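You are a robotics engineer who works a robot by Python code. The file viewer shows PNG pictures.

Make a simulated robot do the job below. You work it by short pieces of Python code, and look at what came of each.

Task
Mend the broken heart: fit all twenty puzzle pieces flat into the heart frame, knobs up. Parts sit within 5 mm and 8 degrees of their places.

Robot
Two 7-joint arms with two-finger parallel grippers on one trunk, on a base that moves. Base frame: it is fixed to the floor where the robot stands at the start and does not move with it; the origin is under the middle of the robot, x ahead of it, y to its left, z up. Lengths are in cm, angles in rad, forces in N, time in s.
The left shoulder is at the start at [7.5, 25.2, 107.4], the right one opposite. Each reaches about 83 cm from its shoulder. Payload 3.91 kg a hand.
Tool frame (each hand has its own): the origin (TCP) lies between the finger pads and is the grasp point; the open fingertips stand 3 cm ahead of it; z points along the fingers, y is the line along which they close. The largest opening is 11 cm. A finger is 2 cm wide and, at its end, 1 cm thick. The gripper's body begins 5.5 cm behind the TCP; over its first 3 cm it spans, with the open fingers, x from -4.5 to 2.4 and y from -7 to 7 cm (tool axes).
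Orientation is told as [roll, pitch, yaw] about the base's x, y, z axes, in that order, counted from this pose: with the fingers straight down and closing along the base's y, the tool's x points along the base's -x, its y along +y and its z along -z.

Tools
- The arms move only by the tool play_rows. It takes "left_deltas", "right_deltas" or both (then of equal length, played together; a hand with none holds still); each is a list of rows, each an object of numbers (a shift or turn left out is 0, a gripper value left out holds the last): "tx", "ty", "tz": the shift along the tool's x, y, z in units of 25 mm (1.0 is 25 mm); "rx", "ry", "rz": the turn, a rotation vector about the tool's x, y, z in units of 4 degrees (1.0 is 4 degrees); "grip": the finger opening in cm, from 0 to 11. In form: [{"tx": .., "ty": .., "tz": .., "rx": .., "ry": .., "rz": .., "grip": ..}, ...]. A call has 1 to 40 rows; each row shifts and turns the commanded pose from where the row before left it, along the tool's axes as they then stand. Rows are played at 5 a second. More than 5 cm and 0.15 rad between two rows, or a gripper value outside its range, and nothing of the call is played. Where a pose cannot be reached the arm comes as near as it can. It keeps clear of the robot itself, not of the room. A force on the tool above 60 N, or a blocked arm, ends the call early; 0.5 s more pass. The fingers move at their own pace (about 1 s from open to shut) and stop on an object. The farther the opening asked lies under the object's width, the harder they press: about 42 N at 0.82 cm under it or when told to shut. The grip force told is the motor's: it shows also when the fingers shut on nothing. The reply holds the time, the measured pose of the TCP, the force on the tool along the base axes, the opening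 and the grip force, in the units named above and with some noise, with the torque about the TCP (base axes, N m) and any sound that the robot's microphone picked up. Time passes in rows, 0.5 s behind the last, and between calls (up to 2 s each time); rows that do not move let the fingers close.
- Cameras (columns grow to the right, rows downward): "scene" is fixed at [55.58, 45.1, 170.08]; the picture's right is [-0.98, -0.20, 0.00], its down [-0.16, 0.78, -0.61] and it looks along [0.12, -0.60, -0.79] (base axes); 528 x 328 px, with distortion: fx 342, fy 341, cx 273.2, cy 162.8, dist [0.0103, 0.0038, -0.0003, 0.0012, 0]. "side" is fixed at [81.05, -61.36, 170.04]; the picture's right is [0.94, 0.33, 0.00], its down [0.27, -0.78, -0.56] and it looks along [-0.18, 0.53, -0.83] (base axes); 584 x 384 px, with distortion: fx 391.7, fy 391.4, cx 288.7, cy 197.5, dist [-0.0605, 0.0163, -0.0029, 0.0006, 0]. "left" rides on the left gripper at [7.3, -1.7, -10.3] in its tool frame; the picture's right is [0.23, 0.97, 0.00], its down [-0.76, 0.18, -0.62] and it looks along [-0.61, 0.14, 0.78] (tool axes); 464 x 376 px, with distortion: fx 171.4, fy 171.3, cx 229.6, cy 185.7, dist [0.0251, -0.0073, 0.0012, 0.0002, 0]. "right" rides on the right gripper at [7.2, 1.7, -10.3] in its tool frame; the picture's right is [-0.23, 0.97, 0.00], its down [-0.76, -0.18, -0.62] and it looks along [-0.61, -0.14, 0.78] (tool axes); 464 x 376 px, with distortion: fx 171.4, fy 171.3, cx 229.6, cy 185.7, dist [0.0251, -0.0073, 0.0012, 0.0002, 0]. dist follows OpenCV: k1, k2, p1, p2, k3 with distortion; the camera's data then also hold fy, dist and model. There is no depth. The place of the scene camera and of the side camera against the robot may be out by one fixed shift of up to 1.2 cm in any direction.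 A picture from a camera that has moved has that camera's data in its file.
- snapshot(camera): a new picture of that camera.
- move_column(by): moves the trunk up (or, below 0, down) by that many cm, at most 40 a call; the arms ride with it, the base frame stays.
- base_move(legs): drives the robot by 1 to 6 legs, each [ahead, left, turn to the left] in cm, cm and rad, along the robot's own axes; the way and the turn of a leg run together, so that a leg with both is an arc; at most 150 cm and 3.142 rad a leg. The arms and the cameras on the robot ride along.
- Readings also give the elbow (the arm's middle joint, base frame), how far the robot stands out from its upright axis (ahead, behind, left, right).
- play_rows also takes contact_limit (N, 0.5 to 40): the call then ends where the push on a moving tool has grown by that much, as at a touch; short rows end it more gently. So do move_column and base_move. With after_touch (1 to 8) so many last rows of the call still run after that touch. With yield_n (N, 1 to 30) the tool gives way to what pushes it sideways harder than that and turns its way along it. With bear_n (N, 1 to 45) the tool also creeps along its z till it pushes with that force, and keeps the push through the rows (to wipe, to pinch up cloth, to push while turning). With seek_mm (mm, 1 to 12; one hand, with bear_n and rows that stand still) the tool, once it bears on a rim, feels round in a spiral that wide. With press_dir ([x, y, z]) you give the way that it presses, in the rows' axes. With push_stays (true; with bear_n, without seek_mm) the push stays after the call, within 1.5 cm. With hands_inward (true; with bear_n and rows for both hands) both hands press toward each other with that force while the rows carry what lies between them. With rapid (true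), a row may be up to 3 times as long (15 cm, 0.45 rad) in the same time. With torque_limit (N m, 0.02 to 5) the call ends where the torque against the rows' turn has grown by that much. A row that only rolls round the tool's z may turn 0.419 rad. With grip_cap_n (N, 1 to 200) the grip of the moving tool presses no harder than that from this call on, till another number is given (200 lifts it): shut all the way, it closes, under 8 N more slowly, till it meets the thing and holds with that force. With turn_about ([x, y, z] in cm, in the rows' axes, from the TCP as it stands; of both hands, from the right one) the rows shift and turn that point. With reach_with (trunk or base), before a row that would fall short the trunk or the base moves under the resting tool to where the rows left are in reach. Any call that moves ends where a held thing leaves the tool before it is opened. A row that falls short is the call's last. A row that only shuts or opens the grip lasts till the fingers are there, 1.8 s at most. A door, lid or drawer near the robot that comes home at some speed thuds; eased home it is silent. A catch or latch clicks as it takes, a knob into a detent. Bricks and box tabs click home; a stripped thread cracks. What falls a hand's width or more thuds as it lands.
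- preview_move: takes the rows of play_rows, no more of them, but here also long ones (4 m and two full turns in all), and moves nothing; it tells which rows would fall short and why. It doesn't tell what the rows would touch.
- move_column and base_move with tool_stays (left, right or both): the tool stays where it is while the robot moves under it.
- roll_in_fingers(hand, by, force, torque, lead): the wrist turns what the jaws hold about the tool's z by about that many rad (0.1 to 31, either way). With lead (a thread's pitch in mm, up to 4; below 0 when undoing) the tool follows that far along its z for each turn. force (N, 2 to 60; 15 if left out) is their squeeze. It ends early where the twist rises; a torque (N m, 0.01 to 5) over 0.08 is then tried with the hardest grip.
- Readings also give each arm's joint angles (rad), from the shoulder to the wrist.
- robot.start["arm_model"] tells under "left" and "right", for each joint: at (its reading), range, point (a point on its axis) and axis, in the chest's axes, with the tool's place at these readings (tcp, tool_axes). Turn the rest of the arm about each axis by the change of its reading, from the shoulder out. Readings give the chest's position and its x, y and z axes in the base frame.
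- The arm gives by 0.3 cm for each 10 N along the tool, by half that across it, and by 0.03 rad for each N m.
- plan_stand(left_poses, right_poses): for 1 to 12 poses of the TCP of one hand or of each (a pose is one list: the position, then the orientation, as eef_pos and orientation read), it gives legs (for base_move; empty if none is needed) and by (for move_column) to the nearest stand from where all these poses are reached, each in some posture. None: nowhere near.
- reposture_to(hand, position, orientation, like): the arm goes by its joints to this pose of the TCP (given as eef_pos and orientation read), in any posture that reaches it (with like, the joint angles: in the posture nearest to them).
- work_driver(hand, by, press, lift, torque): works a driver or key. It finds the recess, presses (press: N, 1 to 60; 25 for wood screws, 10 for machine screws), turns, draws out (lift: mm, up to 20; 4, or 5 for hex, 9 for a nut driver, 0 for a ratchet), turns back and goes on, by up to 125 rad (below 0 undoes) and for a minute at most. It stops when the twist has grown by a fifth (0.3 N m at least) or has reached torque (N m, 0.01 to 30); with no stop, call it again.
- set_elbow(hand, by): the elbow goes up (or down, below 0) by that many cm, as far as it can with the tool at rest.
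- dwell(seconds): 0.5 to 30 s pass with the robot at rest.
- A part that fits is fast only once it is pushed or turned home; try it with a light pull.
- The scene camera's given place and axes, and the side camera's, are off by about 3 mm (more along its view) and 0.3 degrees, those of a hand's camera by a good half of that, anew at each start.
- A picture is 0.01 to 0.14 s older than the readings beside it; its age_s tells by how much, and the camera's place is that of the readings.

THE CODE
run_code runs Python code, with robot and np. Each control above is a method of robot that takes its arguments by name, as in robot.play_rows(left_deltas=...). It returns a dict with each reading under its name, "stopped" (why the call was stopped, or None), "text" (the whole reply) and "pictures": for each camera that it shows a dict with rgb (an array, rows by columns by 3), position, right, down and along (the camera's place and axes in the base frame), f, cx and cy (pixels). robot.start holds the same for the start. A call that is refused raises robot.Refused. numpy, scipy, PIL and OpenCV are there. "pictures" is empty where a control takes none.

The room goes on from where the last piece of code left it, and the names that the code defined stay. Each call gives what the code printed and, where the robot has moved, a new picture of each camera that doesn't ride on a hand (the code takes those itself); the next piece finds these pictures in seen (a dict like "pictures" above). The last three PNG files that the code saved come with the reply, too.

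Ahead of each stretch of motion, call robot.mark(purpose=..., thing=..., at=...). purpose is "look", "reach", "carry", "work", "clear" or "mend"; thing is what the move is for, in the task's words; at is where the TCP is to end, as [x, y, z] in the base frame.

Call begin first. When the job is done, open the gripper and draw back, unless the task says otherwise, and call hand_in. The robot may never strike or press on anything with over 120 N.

Request:
begin()

```text
The code runs in /workdir/runs/start0.
time_s: 0.0
left_eef_pos: [39.55, 17.48, 106.3]
left_orientation: [-0.001, -0.001, 0.003]
left_contact_force: [0.2, 0.5, -0.5]
left_moment: [0.03, -0.02, -0.03]
left_grip_width: 10.99
left_grasp_force: 0.0
left_joint angles: [2.44, 0.764, -1.351, 2.089, 2.004, -1.826, 1.408]
left_elbow: [32.09, 45.93, 115.99]
right_eef_pos: [32.22, -17.29, 114.62]
right_orientation: [-0.001, -0.001, 0.001]
right_contact_force: [-0.4, -0.4, -0.3]
right_moment: [-0.02, -0.02, -0.04]
right_grip_width: 11.01
right_grasp_force: 0.0
right_joint angles: [0.209, 2.442, 1.08, 2.108, -0.62, 1.527, -1.997]
right_elbow: [17.83, -44.62, 132.6]
trunk travel left (down, up): [-33.8, 17.6]
robot x, y, heading: [0.15, -0.11, 0.004]
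stands out: [44.0, 30.9, 53.1, 52.1]
chest position: [5.95, 0.1, 108.5]
chest axes: [[0.8526, 0.0, -0.5225], [0.0, 1.0, 0.0], [0.5225, 0.0, 0.8526]]
at 0 s; pictures: scene, side
```

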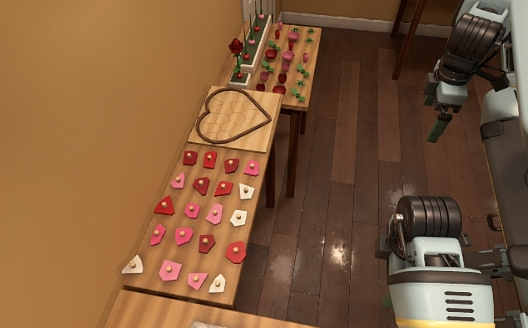

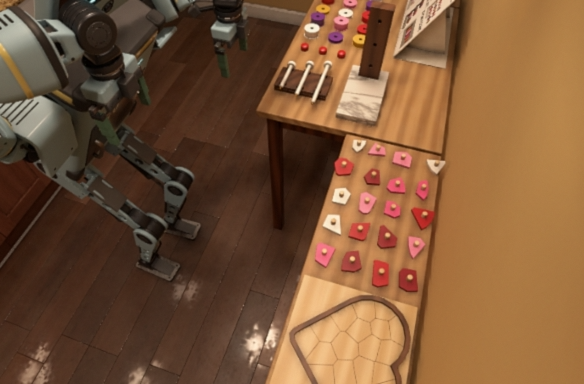

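```python
import numpy as np, cv2, json
from PIL import Image
s=robot.start
for k,v in s.items():
    if k not in('pictures',): print(k, str(v)[:1500])
for c,p in s['pictures'].items():
    print(c,{k:v for k,v in p.items() if k!='rgb'})
sc=s['pictures']['scene']['rgb']; sd=s['pictures']['side']['rgb']
Image.fromarray(sc[70:320,100:320]).resize((1100,1250),Image.LANCZOS).save('a.png')
Image.fromarray(sd[120:384,260:470]).resize((1050,1320),Image.LANCZOS).save('b.png')
print([m for m in dir(robot) if not m.startswith('_')])
```

```text
stopped None
text time_s: 0.0
left_eef_pos: [39.55, 17.48, 106.3]
left_orientation: [-0.001, -0.001, 0.003]
left_contact_force: [0.2, 0.5, -0.5]
left_moment: [0.03, -0.02, -0.03]
left_grip_width: 10.99
left_grasp_force: 0.0
left_joint angles: [2.44, 0.764, -1.351, 2.089, 2.004, -1.826, 1.408]
left_elbow: [32.09, 45.93, 115.99]
right_eef_pos: [32.22, -17.29, 114.62]
right_orientation: [-0.001, -0.001, 0.001]
right_contact_force: [-0.4, -0.4, -0.3]
right_moment: [-0.02, -0.02, -0.04]
right_grip_width: 11.01
right_grasp_force: 0.0
right_joint angles: [0.209, 2.442, 1.08, 2.108, -0.62, 1.527, -1.997]
right_elbow: [17.83, -44.62, 132.6]
trunk travel left (down, up): [-33.8, 17.6]
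robot x, y, heading: [0.15, -0.11, 0.004]
stands out: [44.0, 30.9, 53.1, 52.1]
chest position: [5.95, 0.1, 108.5]
chest axes: [[0.8526, 0.0, -0.5225], [0.0, 1.0, 0.0], [0.5225, 0.0, 0.8526]]
time_s 0.0
left_eef_pos [39.55, 17.48, 106.3]
left_orientation [-0.001, -0.001, 0.003]
left_contact_force [0.2, 0.5, -0.5]
left_moment [0.03, -0.02, -0.03]
left_grip_width 10.99
left_grasp_force 0.0
left_joint angles [2.44, 0.764, -1.351, 2.089, 2.004, -1.826, 1.408]
left_elbow [32.09, 45.93, 115.99]
right_eef_pos [32.22, -17.29, 114.62]
right_orientation [-0.001, -0.001, 0.001]
right_contact_force [-0.4, -0.4, -0.3]
right_moment [-0.02, -0.02, -0.04]
right_grip_width 11.01
right_grasp_force 0.0
right_joint angles [0.209, 2.442, 1.08, 2.108, -0.62, 1.527, -1.997]
right_elbow [17.83, -44.62, 132.6]
trunk travel left (down, up) [-33.8, 17.6]
robot x, y, heading [0.15, -0.11, 0.004]
stands out [44.0, 30.9, 53.1, 52.1]
chest position [5.95, 0.1, 108.5]
chest axes [[0.8526, 0.0, -0.5225], [0.0, 1.0, 0.0], [0.5225, 0.0, 0.8526]]
arm_model {'left': {'at': [2.44049, 0.76463, -1.35001, 2.08846, 2.00311, -1.82561, 1.40796], 'range': [[-1.15192, 2.96706], [-0.40143, 2.56563], [-2.56563, 2.56563], [0.03491, 2.51327], [-2.86234, 2.86234], [-2.00713, 2.00713], [-3.00197, 3.00197]], 'point': [[2.0, 18.2, 0.0], [2.0, 25.2, 0.0], [6.65, 32.11, 5.5], [18.3, 46.13, 20.32], [19.94, 37.51, 25.67], [20.0, 17.57, 31.9], [22.87, 17.56, 27.21]], 'axis': [[0.0, -1.0, 0.0], [-0.7641, 0.0, 0.6451], [-0.4655, -0.6923, -0.5514], [0.8433, -0.158, -0.5136], [-0.0029, 0.9544, -0.2984], [-0.8413, -0.1637, -0.5152], [-0.5224, 0.0009, 0.8527]], 'slides': [False, False, False, False, False, False, False], 'tcp': [29.93, 17.55, 15.7], 'tool_axes': [[-0.8527, -0.0016, -0.5224], [-0.0009, 1.0, -0.0016], [0.5224, -0.0009, -0.8527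]]}, 'right': {'at': [0.20961, 2.44084, 1.08123, 2.10853, -0.61994, 1.52734, -1.99666], 'range': [[-1.15192, 2.96706], [-0.40143, 2.56563], [-2.56563, 2.56563], [0.03491, 2.51327], [-2.86234, 2.86234], [-2.00713, 2.00713], [-3.00197, 3.00197]], 'point': [[2.0, -18.2, 0.0], [2.0, -25.2, 0.0], [0.41, -31.64, 7.46], [-2.27, -44.64, 26.84], [1.53, -36.32, 31.54], [9.36, -17.32, 35.28], [12.24, -17.32, 30.59]], 'axis': [[0.0, -1.0, 0.0], [-0.9781, 0.0, -0.2082], [-0.1591, -0.6448, 0.7476], [-0.9263, 0.3595, 0.1129], [0.3748, 0.9096, 0.1791], [-0.7761, 0.4136, -0.476], [0.5229, 0.0002, -0.8524]], 'slides': [False, False, False, False, False, False, False], 'tcp': [19.29, -17.31, 19.08], 'tool_axes': [[-0.8524, 0.0005, -0.5229
scene {'position': array([ 55.58,  45.1 , 170.08]), 'right': array([-0.9794, -0.2018,  0.    ]), 'down': array([-0.16  ,  0.7766, -0.6094]), 'along': array([ 0.123 , -0.5968, -0.7929]), 'f': 342.0, 'cx': 273.2, 'cy': 162.8, 'fy': 341.0, 'dist': array([ 0.0103,  0.0038, -0.0003,  0.0012,  0.    ]), 'model': 'radial', 'age_s': 0.096}
right {'position': array([ 24.99, -15.57, 124.86]), 'right': array([0.2279, 0.9736, 0.0012]), 'down': array([ 0.7615, -0.1791,  0.6231]), 'along': array([ 0.6068, -0.1411, -0.7821]), 'f': 171.4, 'cx': 229.6, 'cy': 185.7, 'fy': 171.3, 'dist': array([ 0.0251, -0.0073,  0.0012,  0.0002,  0.    ]), 'model': 'radial', 'age_s': 0.028}
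left {'position': array([ 32.21,  16.  , 116.56]), 'right': array([-0.2287,  0.9735, -0.0016]), 'down': array([0.761 , 0.1798, 0.6233]), 'along': array([ 0.6071,  0.1414, -0.782 ]), 'f': 171.4, 'cx': 229.6, 'cy': 185.7, 'fy': 171.3, 'dist': array([ 0.0251, -0.0073,  0.0012,  0.0002,  0.    ]), 'model': 'radial', 'age_s': 0.033}
side {'position': array([ 81.05, -61.36, 170.04]), 'right': array([0.9446, 0.3283, 0.    ]), 'down': array([ 0.2728, -0.7849, -0.5563]), 'along': array([-0.1827,  0.5255, -0.831 ]), 'f': 391.7, 'cx': 288.7, 'cy': 197.5, 'fy': 391.4, 'dist': array([-0.0605,  0.0163, -0.0029,  0.0006,  0.    ]), 'model': 'radial', 'age_s': 0.117}
['Refused', 'start']
at 0 s; pictures: a.png, b.png
```

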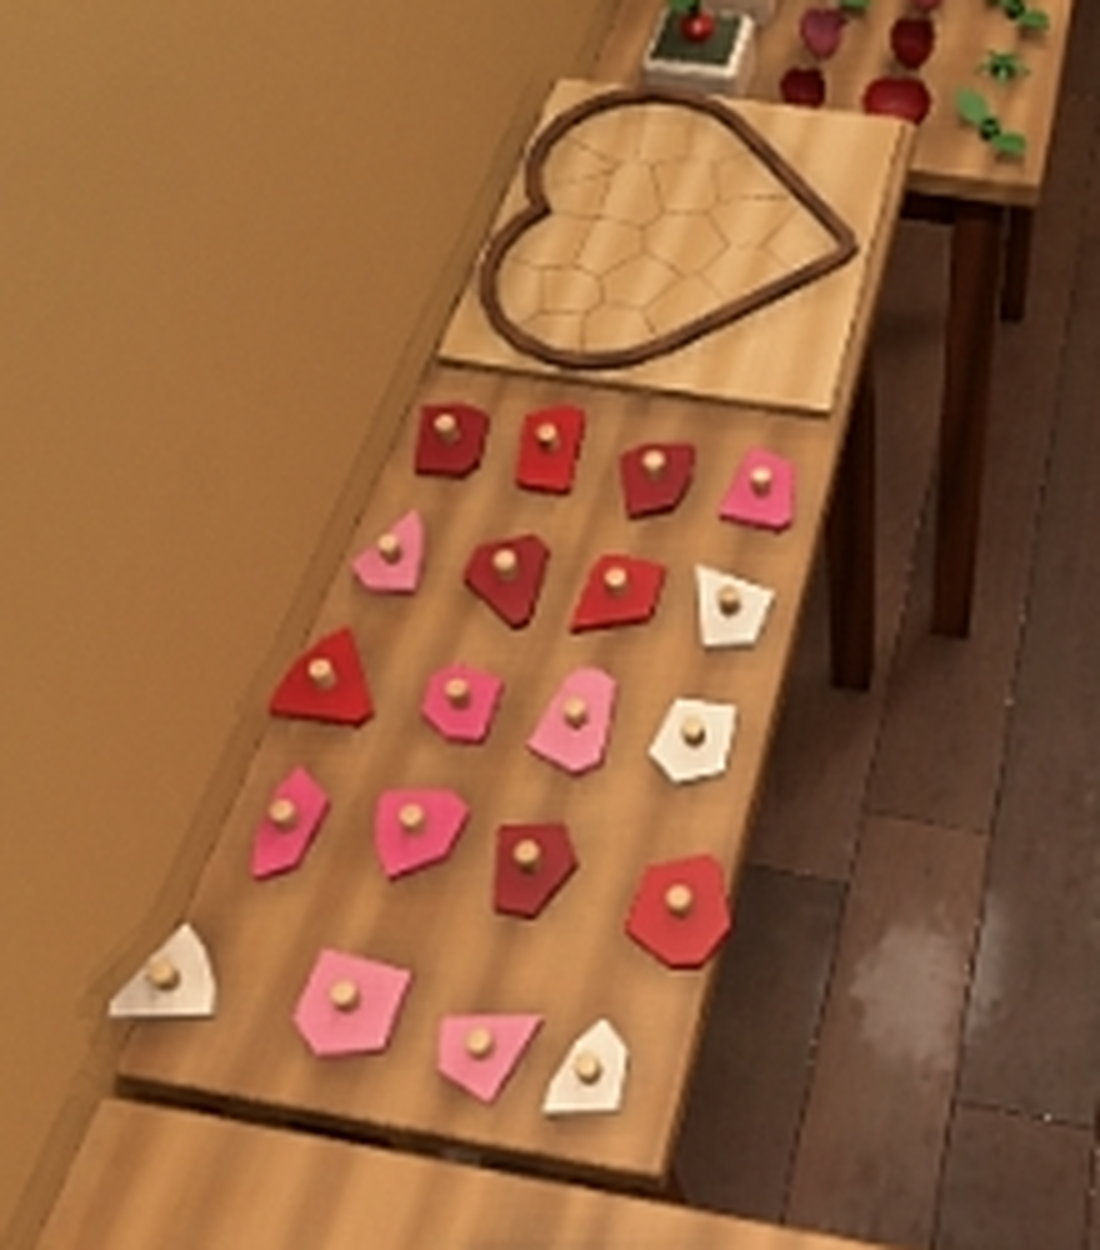

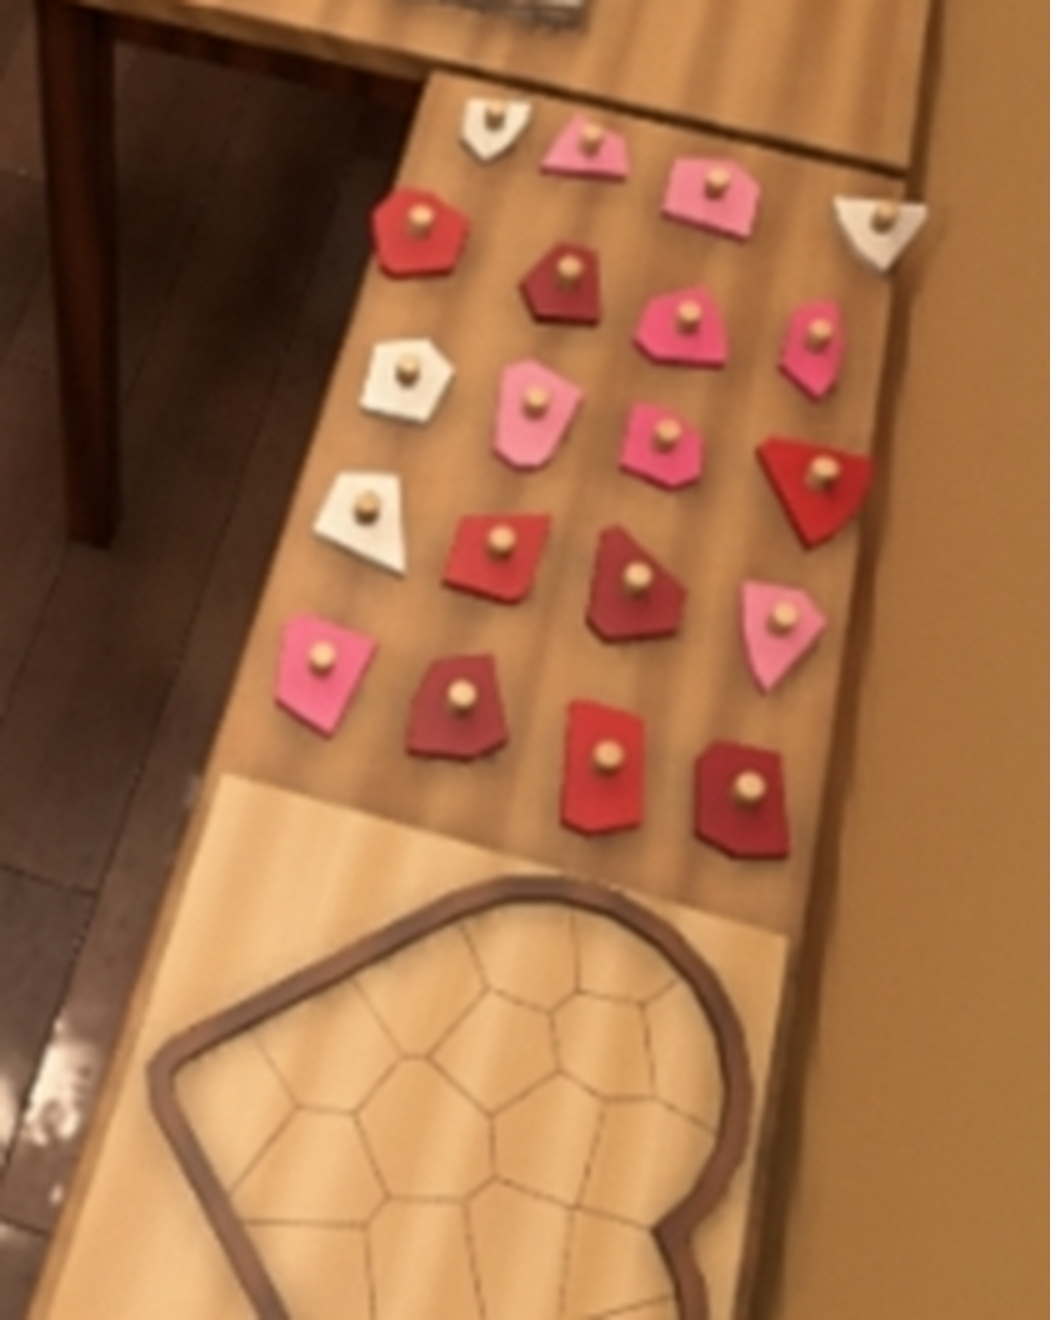

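```python
def Kof(p): return np.array([[p['f'],0,p['cx']],[0,p.get('fy',p['f']),p['cy']],[0,0,1.]])
def Rof(p): return np.array([p['right'],p['down'],p['along']],float)
def proj(p,P):
    P=np.asarray(P,float); sh=P.shape[:-1]
    Q=(P.reshape(-1,3)-p['position'])@Rof(p).T
    x=Q[:,0]/Q[:,2]; y=Q[:,1]/Q[:,2]
    k1,k2,p1,p2,k3=p['dist']; r2=x*x+y*y
    f=1+k1*r2+k2*r2**2+k3*r2**3
    xd=x*f+2*p1*x*y+p2*(r2+2*x*x); yd=y*f+p1*(r2+2*y*y)+2*p2*x*y
    return np.stack([p['f']*xd+p['cx'],p['fy']*yd+p['cy']],-1).reshape(sh+(2,))
def ray(p,uv):
    uv=np.asarray(uv,float).reshape(-1,1,2)
    n=cv2.undistortPointsIter(uv,Kof(p),np.asarray(p['dist'],float),None,None,(3,50,1e-9)).reshape(-1,2)
    d=np.c_[n,np.ones(len(n))]@Rof(p)
    return d/np.linalg.norm(d,axis=1,keepdims=True)
def onz(p,uv,z):
    d=ray(p,uv); t=(z-p['position'][2])/d[:,2]
    return p['position']+d*t[:,None]
def tri(obs):
    A=np.zeros((3,3));b=np.zeros(3)
    for p,uv in obs:
        d=ray(p,uv)[0]; M=np.eye(3)-np.outer(d,d); A+=M;b+=M@p['position']
    X=np.linalg.solve(A,b)
    return X,[np.linalg.norm(np.cross(ray(p,uv)[0],X-p['position'])) for p,uv in obs]
def snap(c,n=1):
    ps=[robot.snapshot(camera=c)['pictures'][c] for i in range(n)]
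    p=dict(ps[-1]); p['rgb']=np.mean([q['rgb'].astype(np.float32) for q in ps],0)
    for k in ('position','right','down','along'): p[k]=np.mean([q[k] for q in ps],0)
    return p
def save(a,name,sc=1):
    a=np.clip(a,0,255).astype(np.uint8)
    if sc!=1: a=cv2.resize(a,None,fx=sc,fy=sc,interpolation=cv2.INTER_CUBIC)
    Image.fromarray(a).save(name)
import time
t=time.time()
r=robot.snapshot(camera='left'); print(r['text'],r.keys(),time.time()-t)
L0=snap('left',2);R0=snap('right',2)
S0=snap('scene',8);D0=snap('side',8)
print(time.time()-t)
save(L0['rgb'],'a.png',2);save(R0['rgb'],'b.png',2)
ks=np.array([[445,425],[547,435],[654,461],[761,479],[388,546],[505,562],[616,579],[729,598],[320,671],[457,689],[574,710],[693,732],[281,811],[411,816],[526,853],[679,898],[162,973],[343,993],[479,1043],[587,1068]])
kd=np.array([[750,787],[607,754],[461,694],[321,656],[784,616],[637,576],[501,541],[366,506],[824,469],[666,433],[536,400],[407,370],[819,331],[688,314],[569,267],[420,217],[884,213],[717,181],[591,137],[494,115]])
ks=(ks+.5)/5-.5+[100,70]; kd=(kd+.5)/5-.5+[260,120]
for a,b in zip(ks,kd):
    X,e=tri([(S0,a),(D0,b)]); print(X.round(2),np.round(e,2))
```

```text
taken dict_keys(['stopped', 'text', 'taken', 'pictures']) 1.5726432800292969
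8.560216665267944
[ 96.7  -18.26  82.89] [0.22 0.22]
[ 89.88 -18.81  82.91] [0.23 0.23]
[ 82.45 -18.08  83.01] [0.21 0.21]
[ 75.42 -18.23  82.79] [0.2 0.2]
[96.83 -8.48 82.71] [0.26 0.26]
[89.31 -8.73 82.84] [0.22 0.22]
[82.28 -8.96 82.76] [0.2 0.2]
[75.19 -9.12 82.59] [0.21 0.21]
[97.43  0.85 82.76] [0.23 0.23]
[89.1   0.36 82.74] [0.25 0.25]
[82.05  0.24 82.59] [0.22 0.22]
[7.497e+01 7.000e-02 8.228e+01] [0.22 0.22]
[95.92  9.77 82.78] [0.3 0.3]
[88.8   8.56 82.7 ] [0.27 0.27]
[81.82  9.45 82.85] [0.23 0.23]
[72.96 10.23 82.75] [0.21 0.21]
[98.33 19.63 82.56] [0.31 0.31]
[88.68 18.75 82.58] [0.26 0.26]
[80.97 19.76 82.4 ] [0.21 0.21]
[75.16 19.78 82.15] [0.27 0.27]
at 0 s; pictures: a.png, b.png
```

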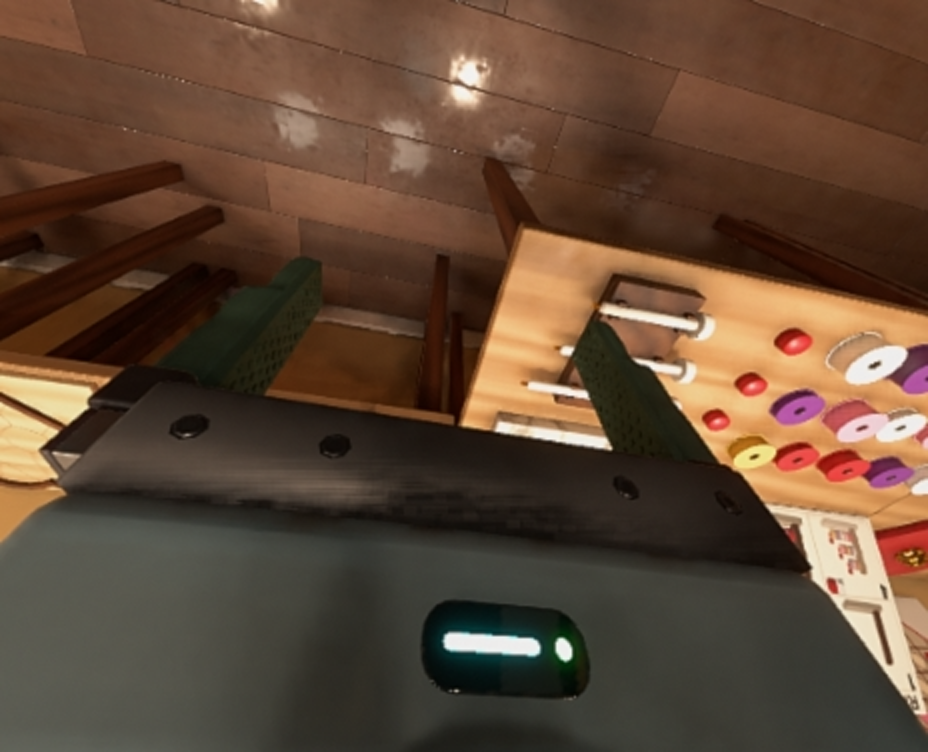

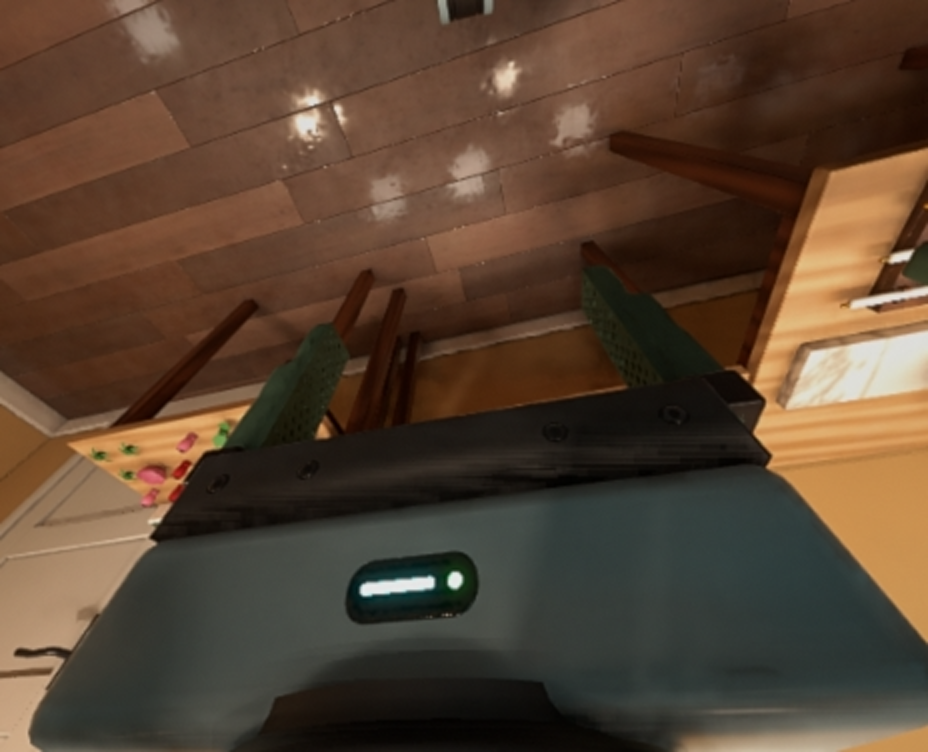

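```python
def rect(p,z,x0,x1,y0,y1,res=0.05,img=None,interp=cv2.INTER_CUBIC):
    # top view: picture right = -y, up = +x
    xs=np.arange(x1,x0,-res); ys=np.arange(y1,y0,-res)
    Y,X=np.meshgrid(ys,xs); P=np.stack([X,Y,np.full_like(X,z)],-1)
    uv=proj(p,P).astype(np.float32)
    return cv2.remap((p['rgb'] if img is None else img).astype(np.float32),uv[...,0],uv[...,1],interp)
def grid(im,x0,x1,y0,y1,res,step=5):
    im=np.clip(im,0,255).astype(np.uint8).copy()
    for x in np.arange(np.ceil(x0/step)*step,x1,step):
        r=int(round((x1-x)/res)); cv2.line(im,(0,r),(12,r),(0,255,255),1); cv2.putText(im,'%g'%x,(14,r+4),0,.45,(0,255,255),1)
    for y in np.arange(np.ceil(y0/step)*step,y1,step):
        c=int(round((y1-y)/res)); cv2.line(im,(c,0),(c,12),(0,255,255),1); cv2.putText(im,'%g'%y,(c-10,26),0,.45,(0,255,255),1)
    return im
def px(b,o): return (np.array(b)+.5)/5-.5+o
for n,a,b in [('board near left',[829,409],[223,774]),('board far left',[439,355],[787,938]),('table near left',[667,1172],[432,72]),('table far left',[117,1076],[907,182]),('tip',[857,245],[150,1065]),('notch',[549,207],[655,1228])]:
    X,e=tri([(S0,px(a,[100,70])),(D0,px(b,[260,120]))]);print(n,X.round(2),np.round(e,2))
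S0=snap('scene',16);D0=snap('side',16)
B=(62,108,-62,30)
save(grid(rect(S0,81,*B,res=.06),*B,.06),'a.png');save(grid(rect(D0,81,*B,res=.06),*B,.06),'b.png')
```

```text
board near left [ 72.63 -25.42  81.99] [0.14 0.14]
board far left [ 99.74 -24.69  81.98] [0.18 0.18]
table near left [70.33 23.48 80.41] [0.01 0.01]
table far left [99.57 24.54 80.21] [0.06 0.06]
tip [ 73.84 -39.89  82.93] [0.06 0.06]
notch [ 96.46 -39.36  82.72] [0.27 0.27]
at 0 s; pictures: a.png, b.png
```

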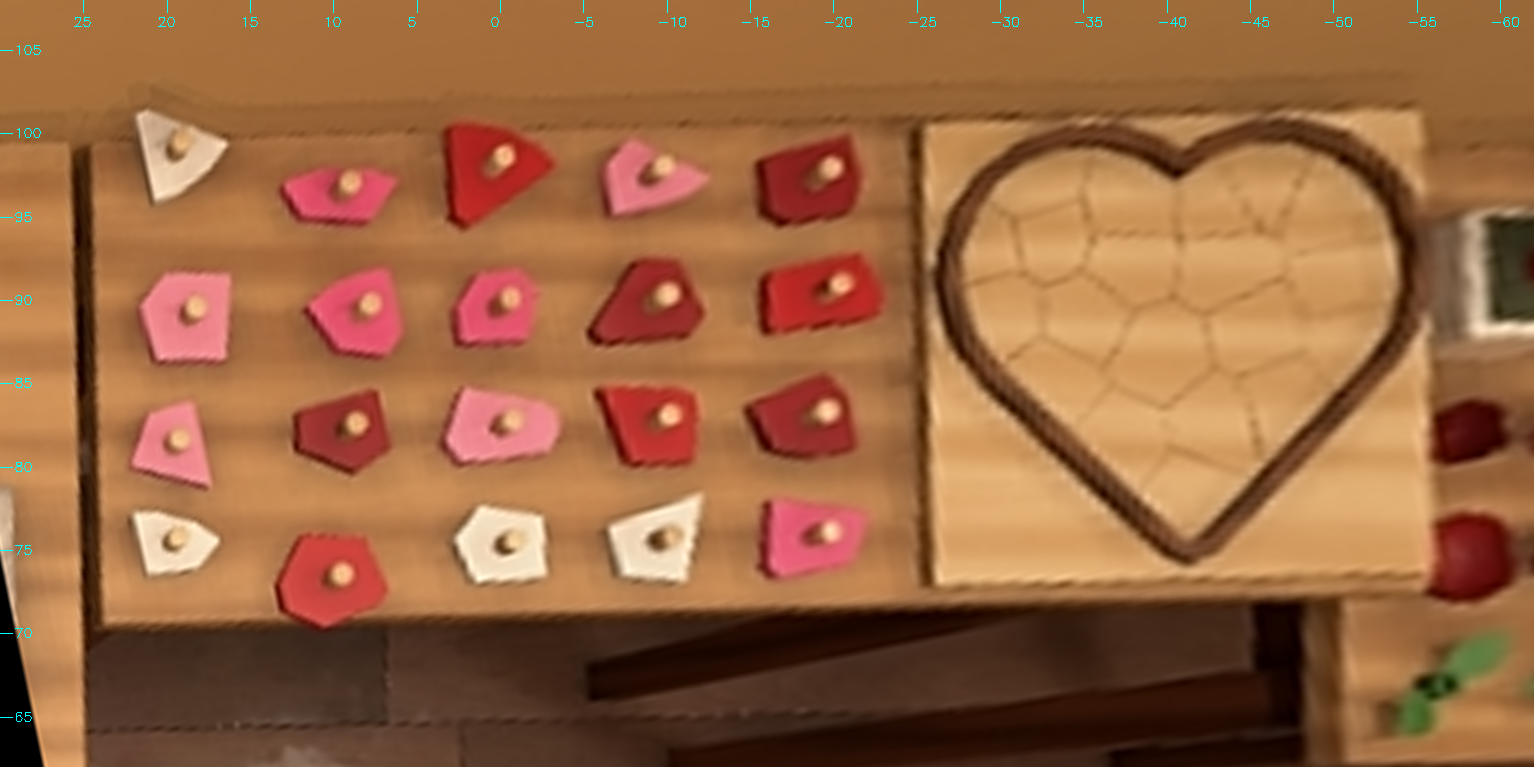

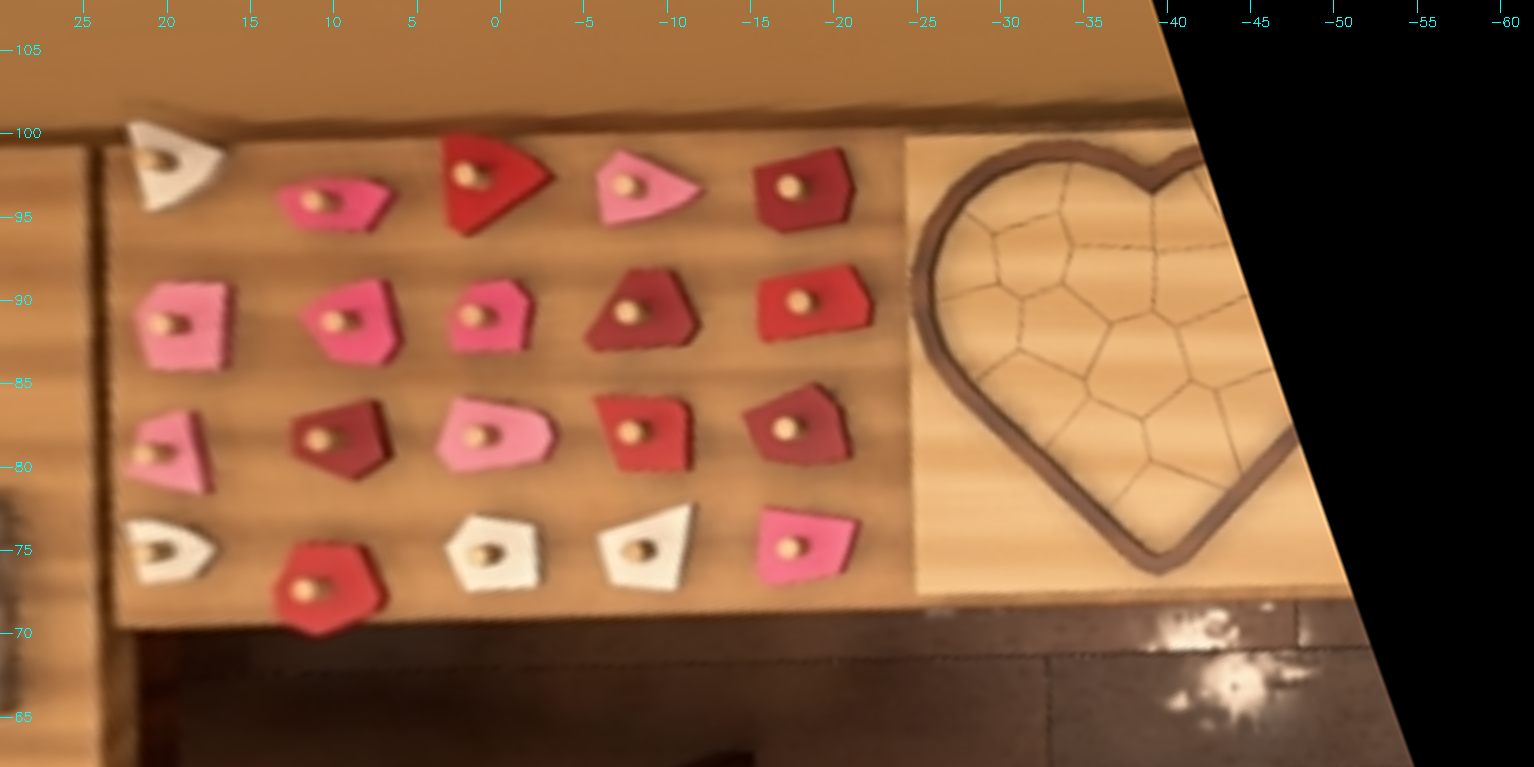

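```python
L0=snap('left',8);R0=snap('right',8)
g=lambda a:255*(np.clip(a,0,255)/255)**0.6
save(g(L0['rgb'][70:260,0:300]),'a.png',5)
save(g(R0['rgb'][60:260,0:464]),'b.png',3)
save(g(S0['rgb'][0:200,180:460]),'c.png',5)
```

```text
at 0 s; pictures: a.png, b.png, c.png
```

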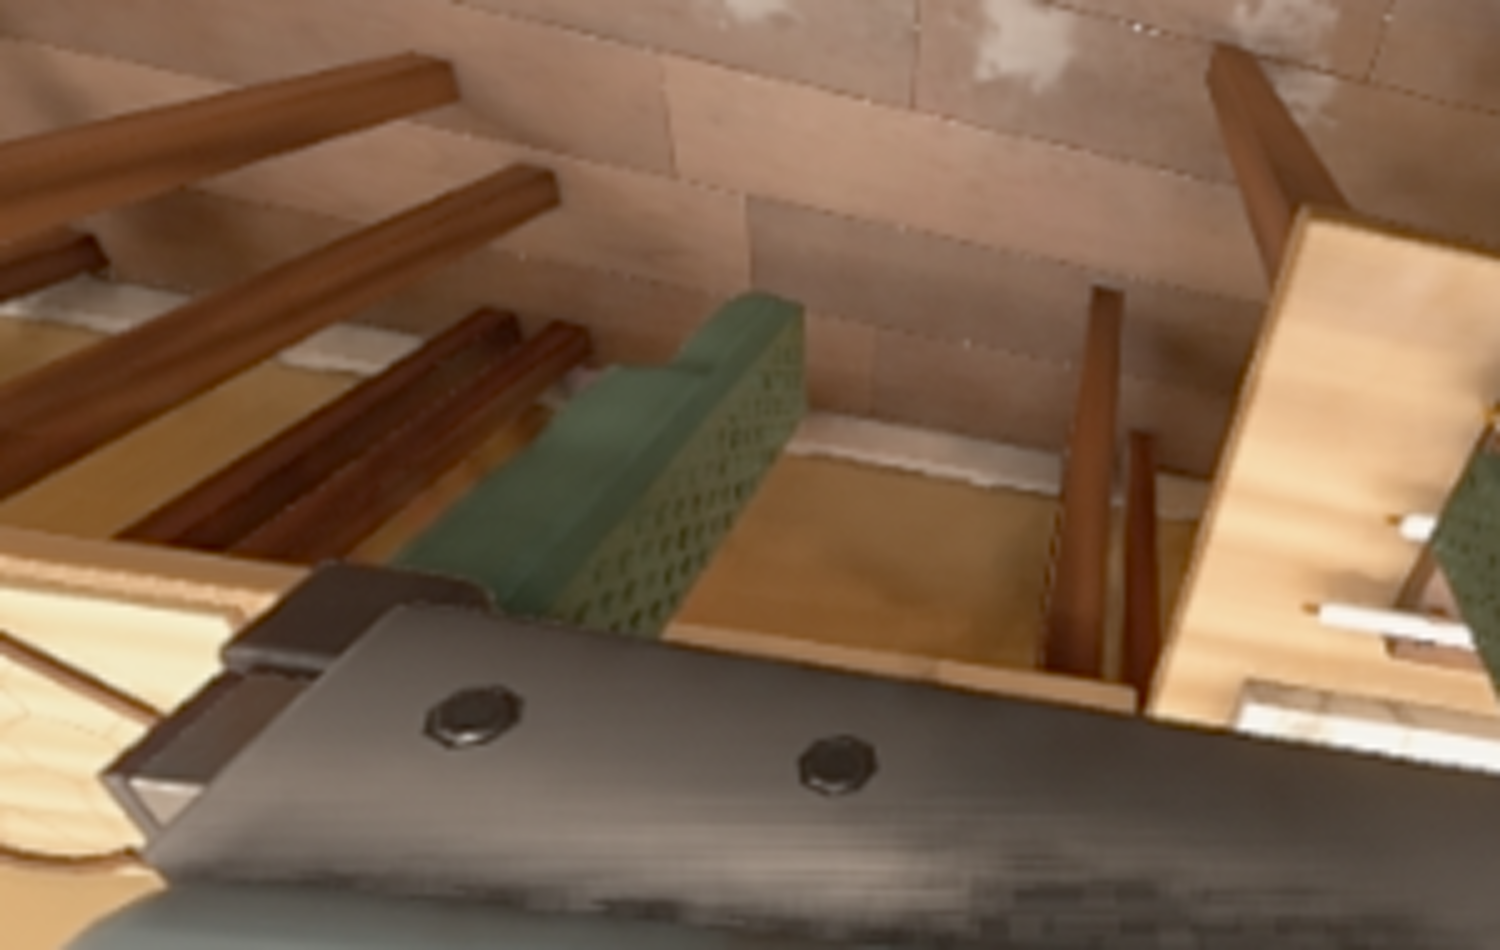

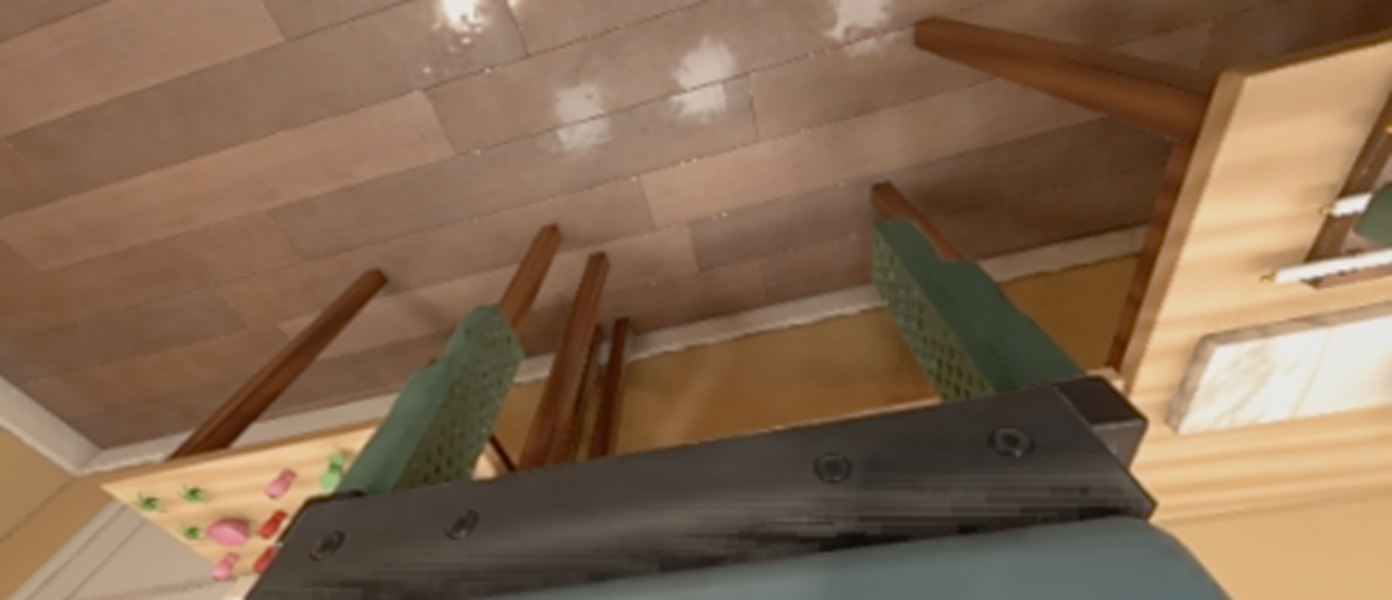

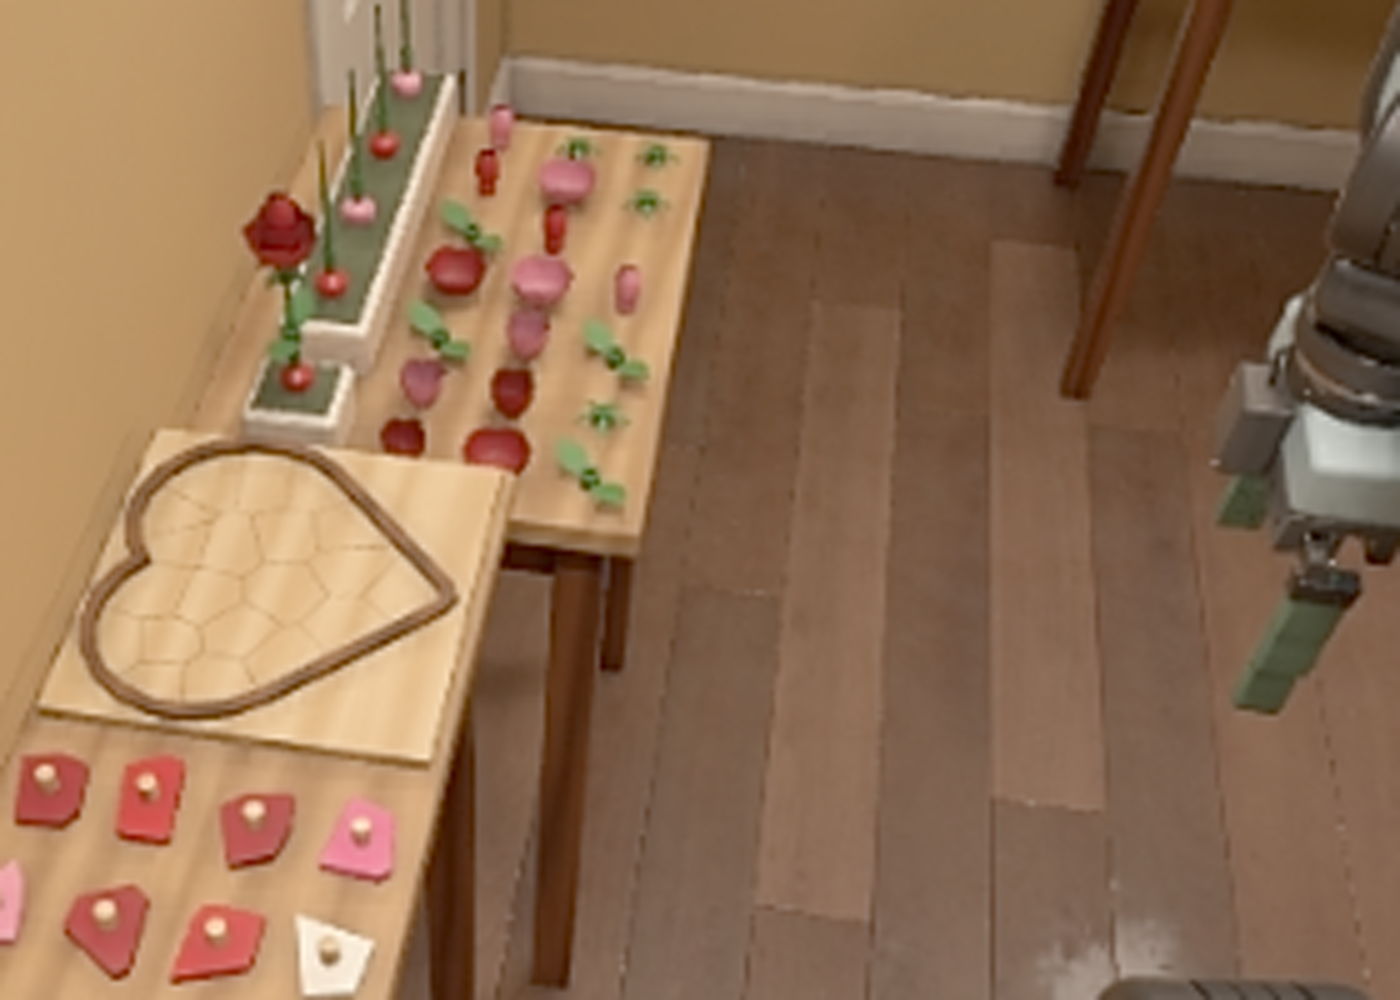

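```python
def pxs(b,o,s): return (np.array(b,float)+.5)/s-.5+o
for n,b in [('bb',[150,290]),('bb',[400,335]),('bb',[830,413]),('bb',[1030,449]),('bb',[1190,477]),('leg R table',[455,65]),('leg puzzle R',[555,172]),('leg puzzle L',[1105,287]),('leg L table',[1215,48]),('leg puzzle L back',[1140,432])]:
    print(n,onz(L0,pxs(b,[0,70],5),0).round(1))
for n,b in [('bb',[105,448]),('bb',[360,400]),('bb',[660,325]),('bb',[860,287]),('bb',[1120,232])]:
    print(n,onz(R0,pxs(b,[0,60],3),0).round(1))
print('bb top',tri([(L0,pxs([900,470],[0,70],5)),(R0,pxs([760,332],[0,60],3))]))
for z in (6,8,10): print(z,onz(L0,pxs([900,470],[0,70],5),z).round(1),onz(R0,pxs([760,332],[0,60],3),z).round(1))
print('left table corner',tri([(L0,pxs([1308,222],[0,70],5)),(R0,pxs([1240,75],[0,60],3)),(D0,[257.5,110])]))
print('room corner',onz(S0,pxs([497,112],[180,0],5),0))
print('R table leg',onz(S0,pxs([550,987],[180,0],5),0))
for z in (68,70,72,74,76): print(z,'R table corner',onz(S0,pxs([640,540],[180,0],5),z).round(1),'far',onz(S0,pxs([710,140],[180,0],5),z).round(1),'rose base',onz(S0,pxs([297,378],[180,0],5),z+6).round(1))
print('R table far corner',tri([(S0,pxs([710,140],[180,0],5)),(R0,pxs([103,487],[0,60],3))]))
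for y in (-60,-62,-64,-66,-68):
    d=ray(S0,pxs([280,215],[180,0],5))[0]; print('rose top',(S0['position']+d*(y-S0['position'][1])/d[1]).round(1))
print('feet',onz(D0,[[178,267],[172,280],[137,264],[199,228],[193,238]],0).round(1))
save(g(D0['rgb'][0:300,0:300]),'a.png',4)
```

```text
bb [[ 104.7 -105.8    0. ]]
bb [[103.9 -75.2   0. ]]
bb [[102.4 -17.    0. ]]
bb [[101.6  13.    0. ]]
bb [[100.8  38.4  -0. ]]
leg R table [[ 66.4 -59.2   0. ]]
leg puzzle R [[ 76.1 -50.3   0. ]]
leg puzzle L [[74.2 19.4  0. ]]
leg L table [[44.2 26.3  0. ]]
leg puzzle L back [[94.8 28.9  0. ]]
bb [[ 105.7 -238.2    0. ]]
bb [[ 106.4 -142.2    0. ]]
bb [[100.9 -42.    0. ]]
bb [[101.6  14.1   0. ]]
bb [[100.8  77.4   0. ]]
bb top (array([136.91980417, -14.02768039, -39.99859137]), [np.float64(0.12375713082274825), np.float64(0.12375713082274048)])
6 [[106.   -5.2   6. ]] [[105.8 -14.5   6. ]]
8 [[104.7  -4.8   8. ]] [[104.4 -14.5   8. ]]
10 [[103.4  -4.4  10. ]] [[103.1 -14.5  10. ]]
left table corner (array([40.81117653, 24.16373963, 79.94470338]), [np.float64(0.44144484684178104), np.float64(0.8308319384561321), np.float64(0.5204404363377282)])
room corner [[ 109.73846215 -243.71193681    0.        ]]
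R table leg [[ 67.53189241 -60.17229831   0.        ]]
68 R table corner [[ 63.  -64.1  68. ]] far [[  64.5 -127.3   68. ]] rose base [[ 95.1 -72.   74. ]]
70 R table corner [[ 62.9 -62.   70. ]] far [[  64.3 -124.    70. ]] rose base [[ 94.3 -69.6  76. ]]
72 R table corner [[ 62.7 -59.8  72. ]] far [[  64.1 -120.6   72. ]] rose base [[ 93.5 -67.2  78. ]]
74 R table corner [[ 62.6 -57.7  74. ]] far [[  64.  -117.2   74. ]] rose base [[ 92.7 -64.7  80. ]]
76 R table corner [[ 62.4 -55.5  76. ]] far [[  63.8 -113.8   76. ]] rose base [[ 91.8 -62.3  82. ]]
R table far corner (array([  63.95989248, -113.45403549,   75.22731746]), [np.float64(0.8686865194142918), np.float64(0.8686865194142992)])
rose top [ 91.2 -60.   98.4]
rose top [ 91.8 -62.   97. ]
rose top [ 92.5 -64.   95.7]
rose top [ 93.2 -66.   94.3]
rose top [ 93.9 -68.   92.9]
feet [[  7.4  -8.2   0. ]
 [  7.9 -14.9   0. ]
 [-11.8 -13.4   0. ]
 [  7.4  14.2   0. ]
 [  7.2   8.1   0. ]]
at 0 s; pictures: a.png
```

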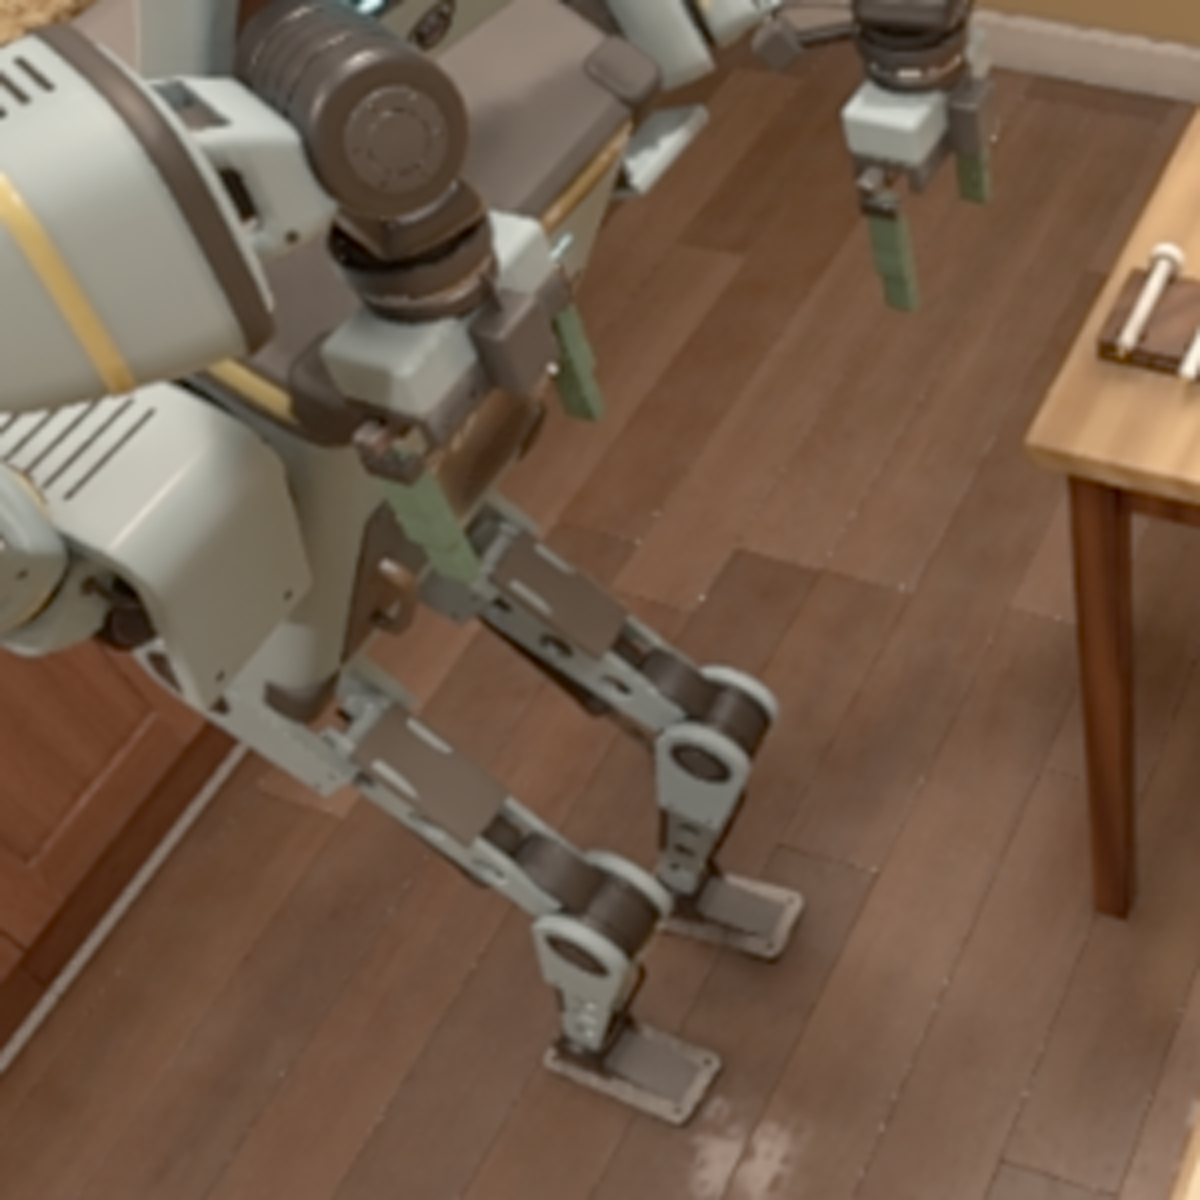

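```python
S0=snap('scene',40);D0=snap('side',24)
from scipy import ndimage as ndi
def enh(p,z,B,res,gain=8,sig=0.6):
    im=rect(p,z,*B,res=res); gr=im.mean(2)
    bg=cv2.morphologyEx(gr,cv2.MORPH_CLOSE,cv2.getStructuringElement(cv2.MORPH_ELLIPSE,(int(2*sig/res)|1,)*2))
    d=(bg-gr)/np.maximum(bg,20)
    return np.repeat((255*(1-np.clip(d*gain,0,1)))[...,None],3,2)*0.8+0.2*im
BH=(71,102,-56,-24)
save(grid(enh(S0,81.9,BH,.03,10),*BH,.03,2),'a.png');save(grid(enh(D0,81.9,BH,.03,7),*BH,.03,2),'b.png')
```

```text
at 0 s; pictures: a.png, b.png
```

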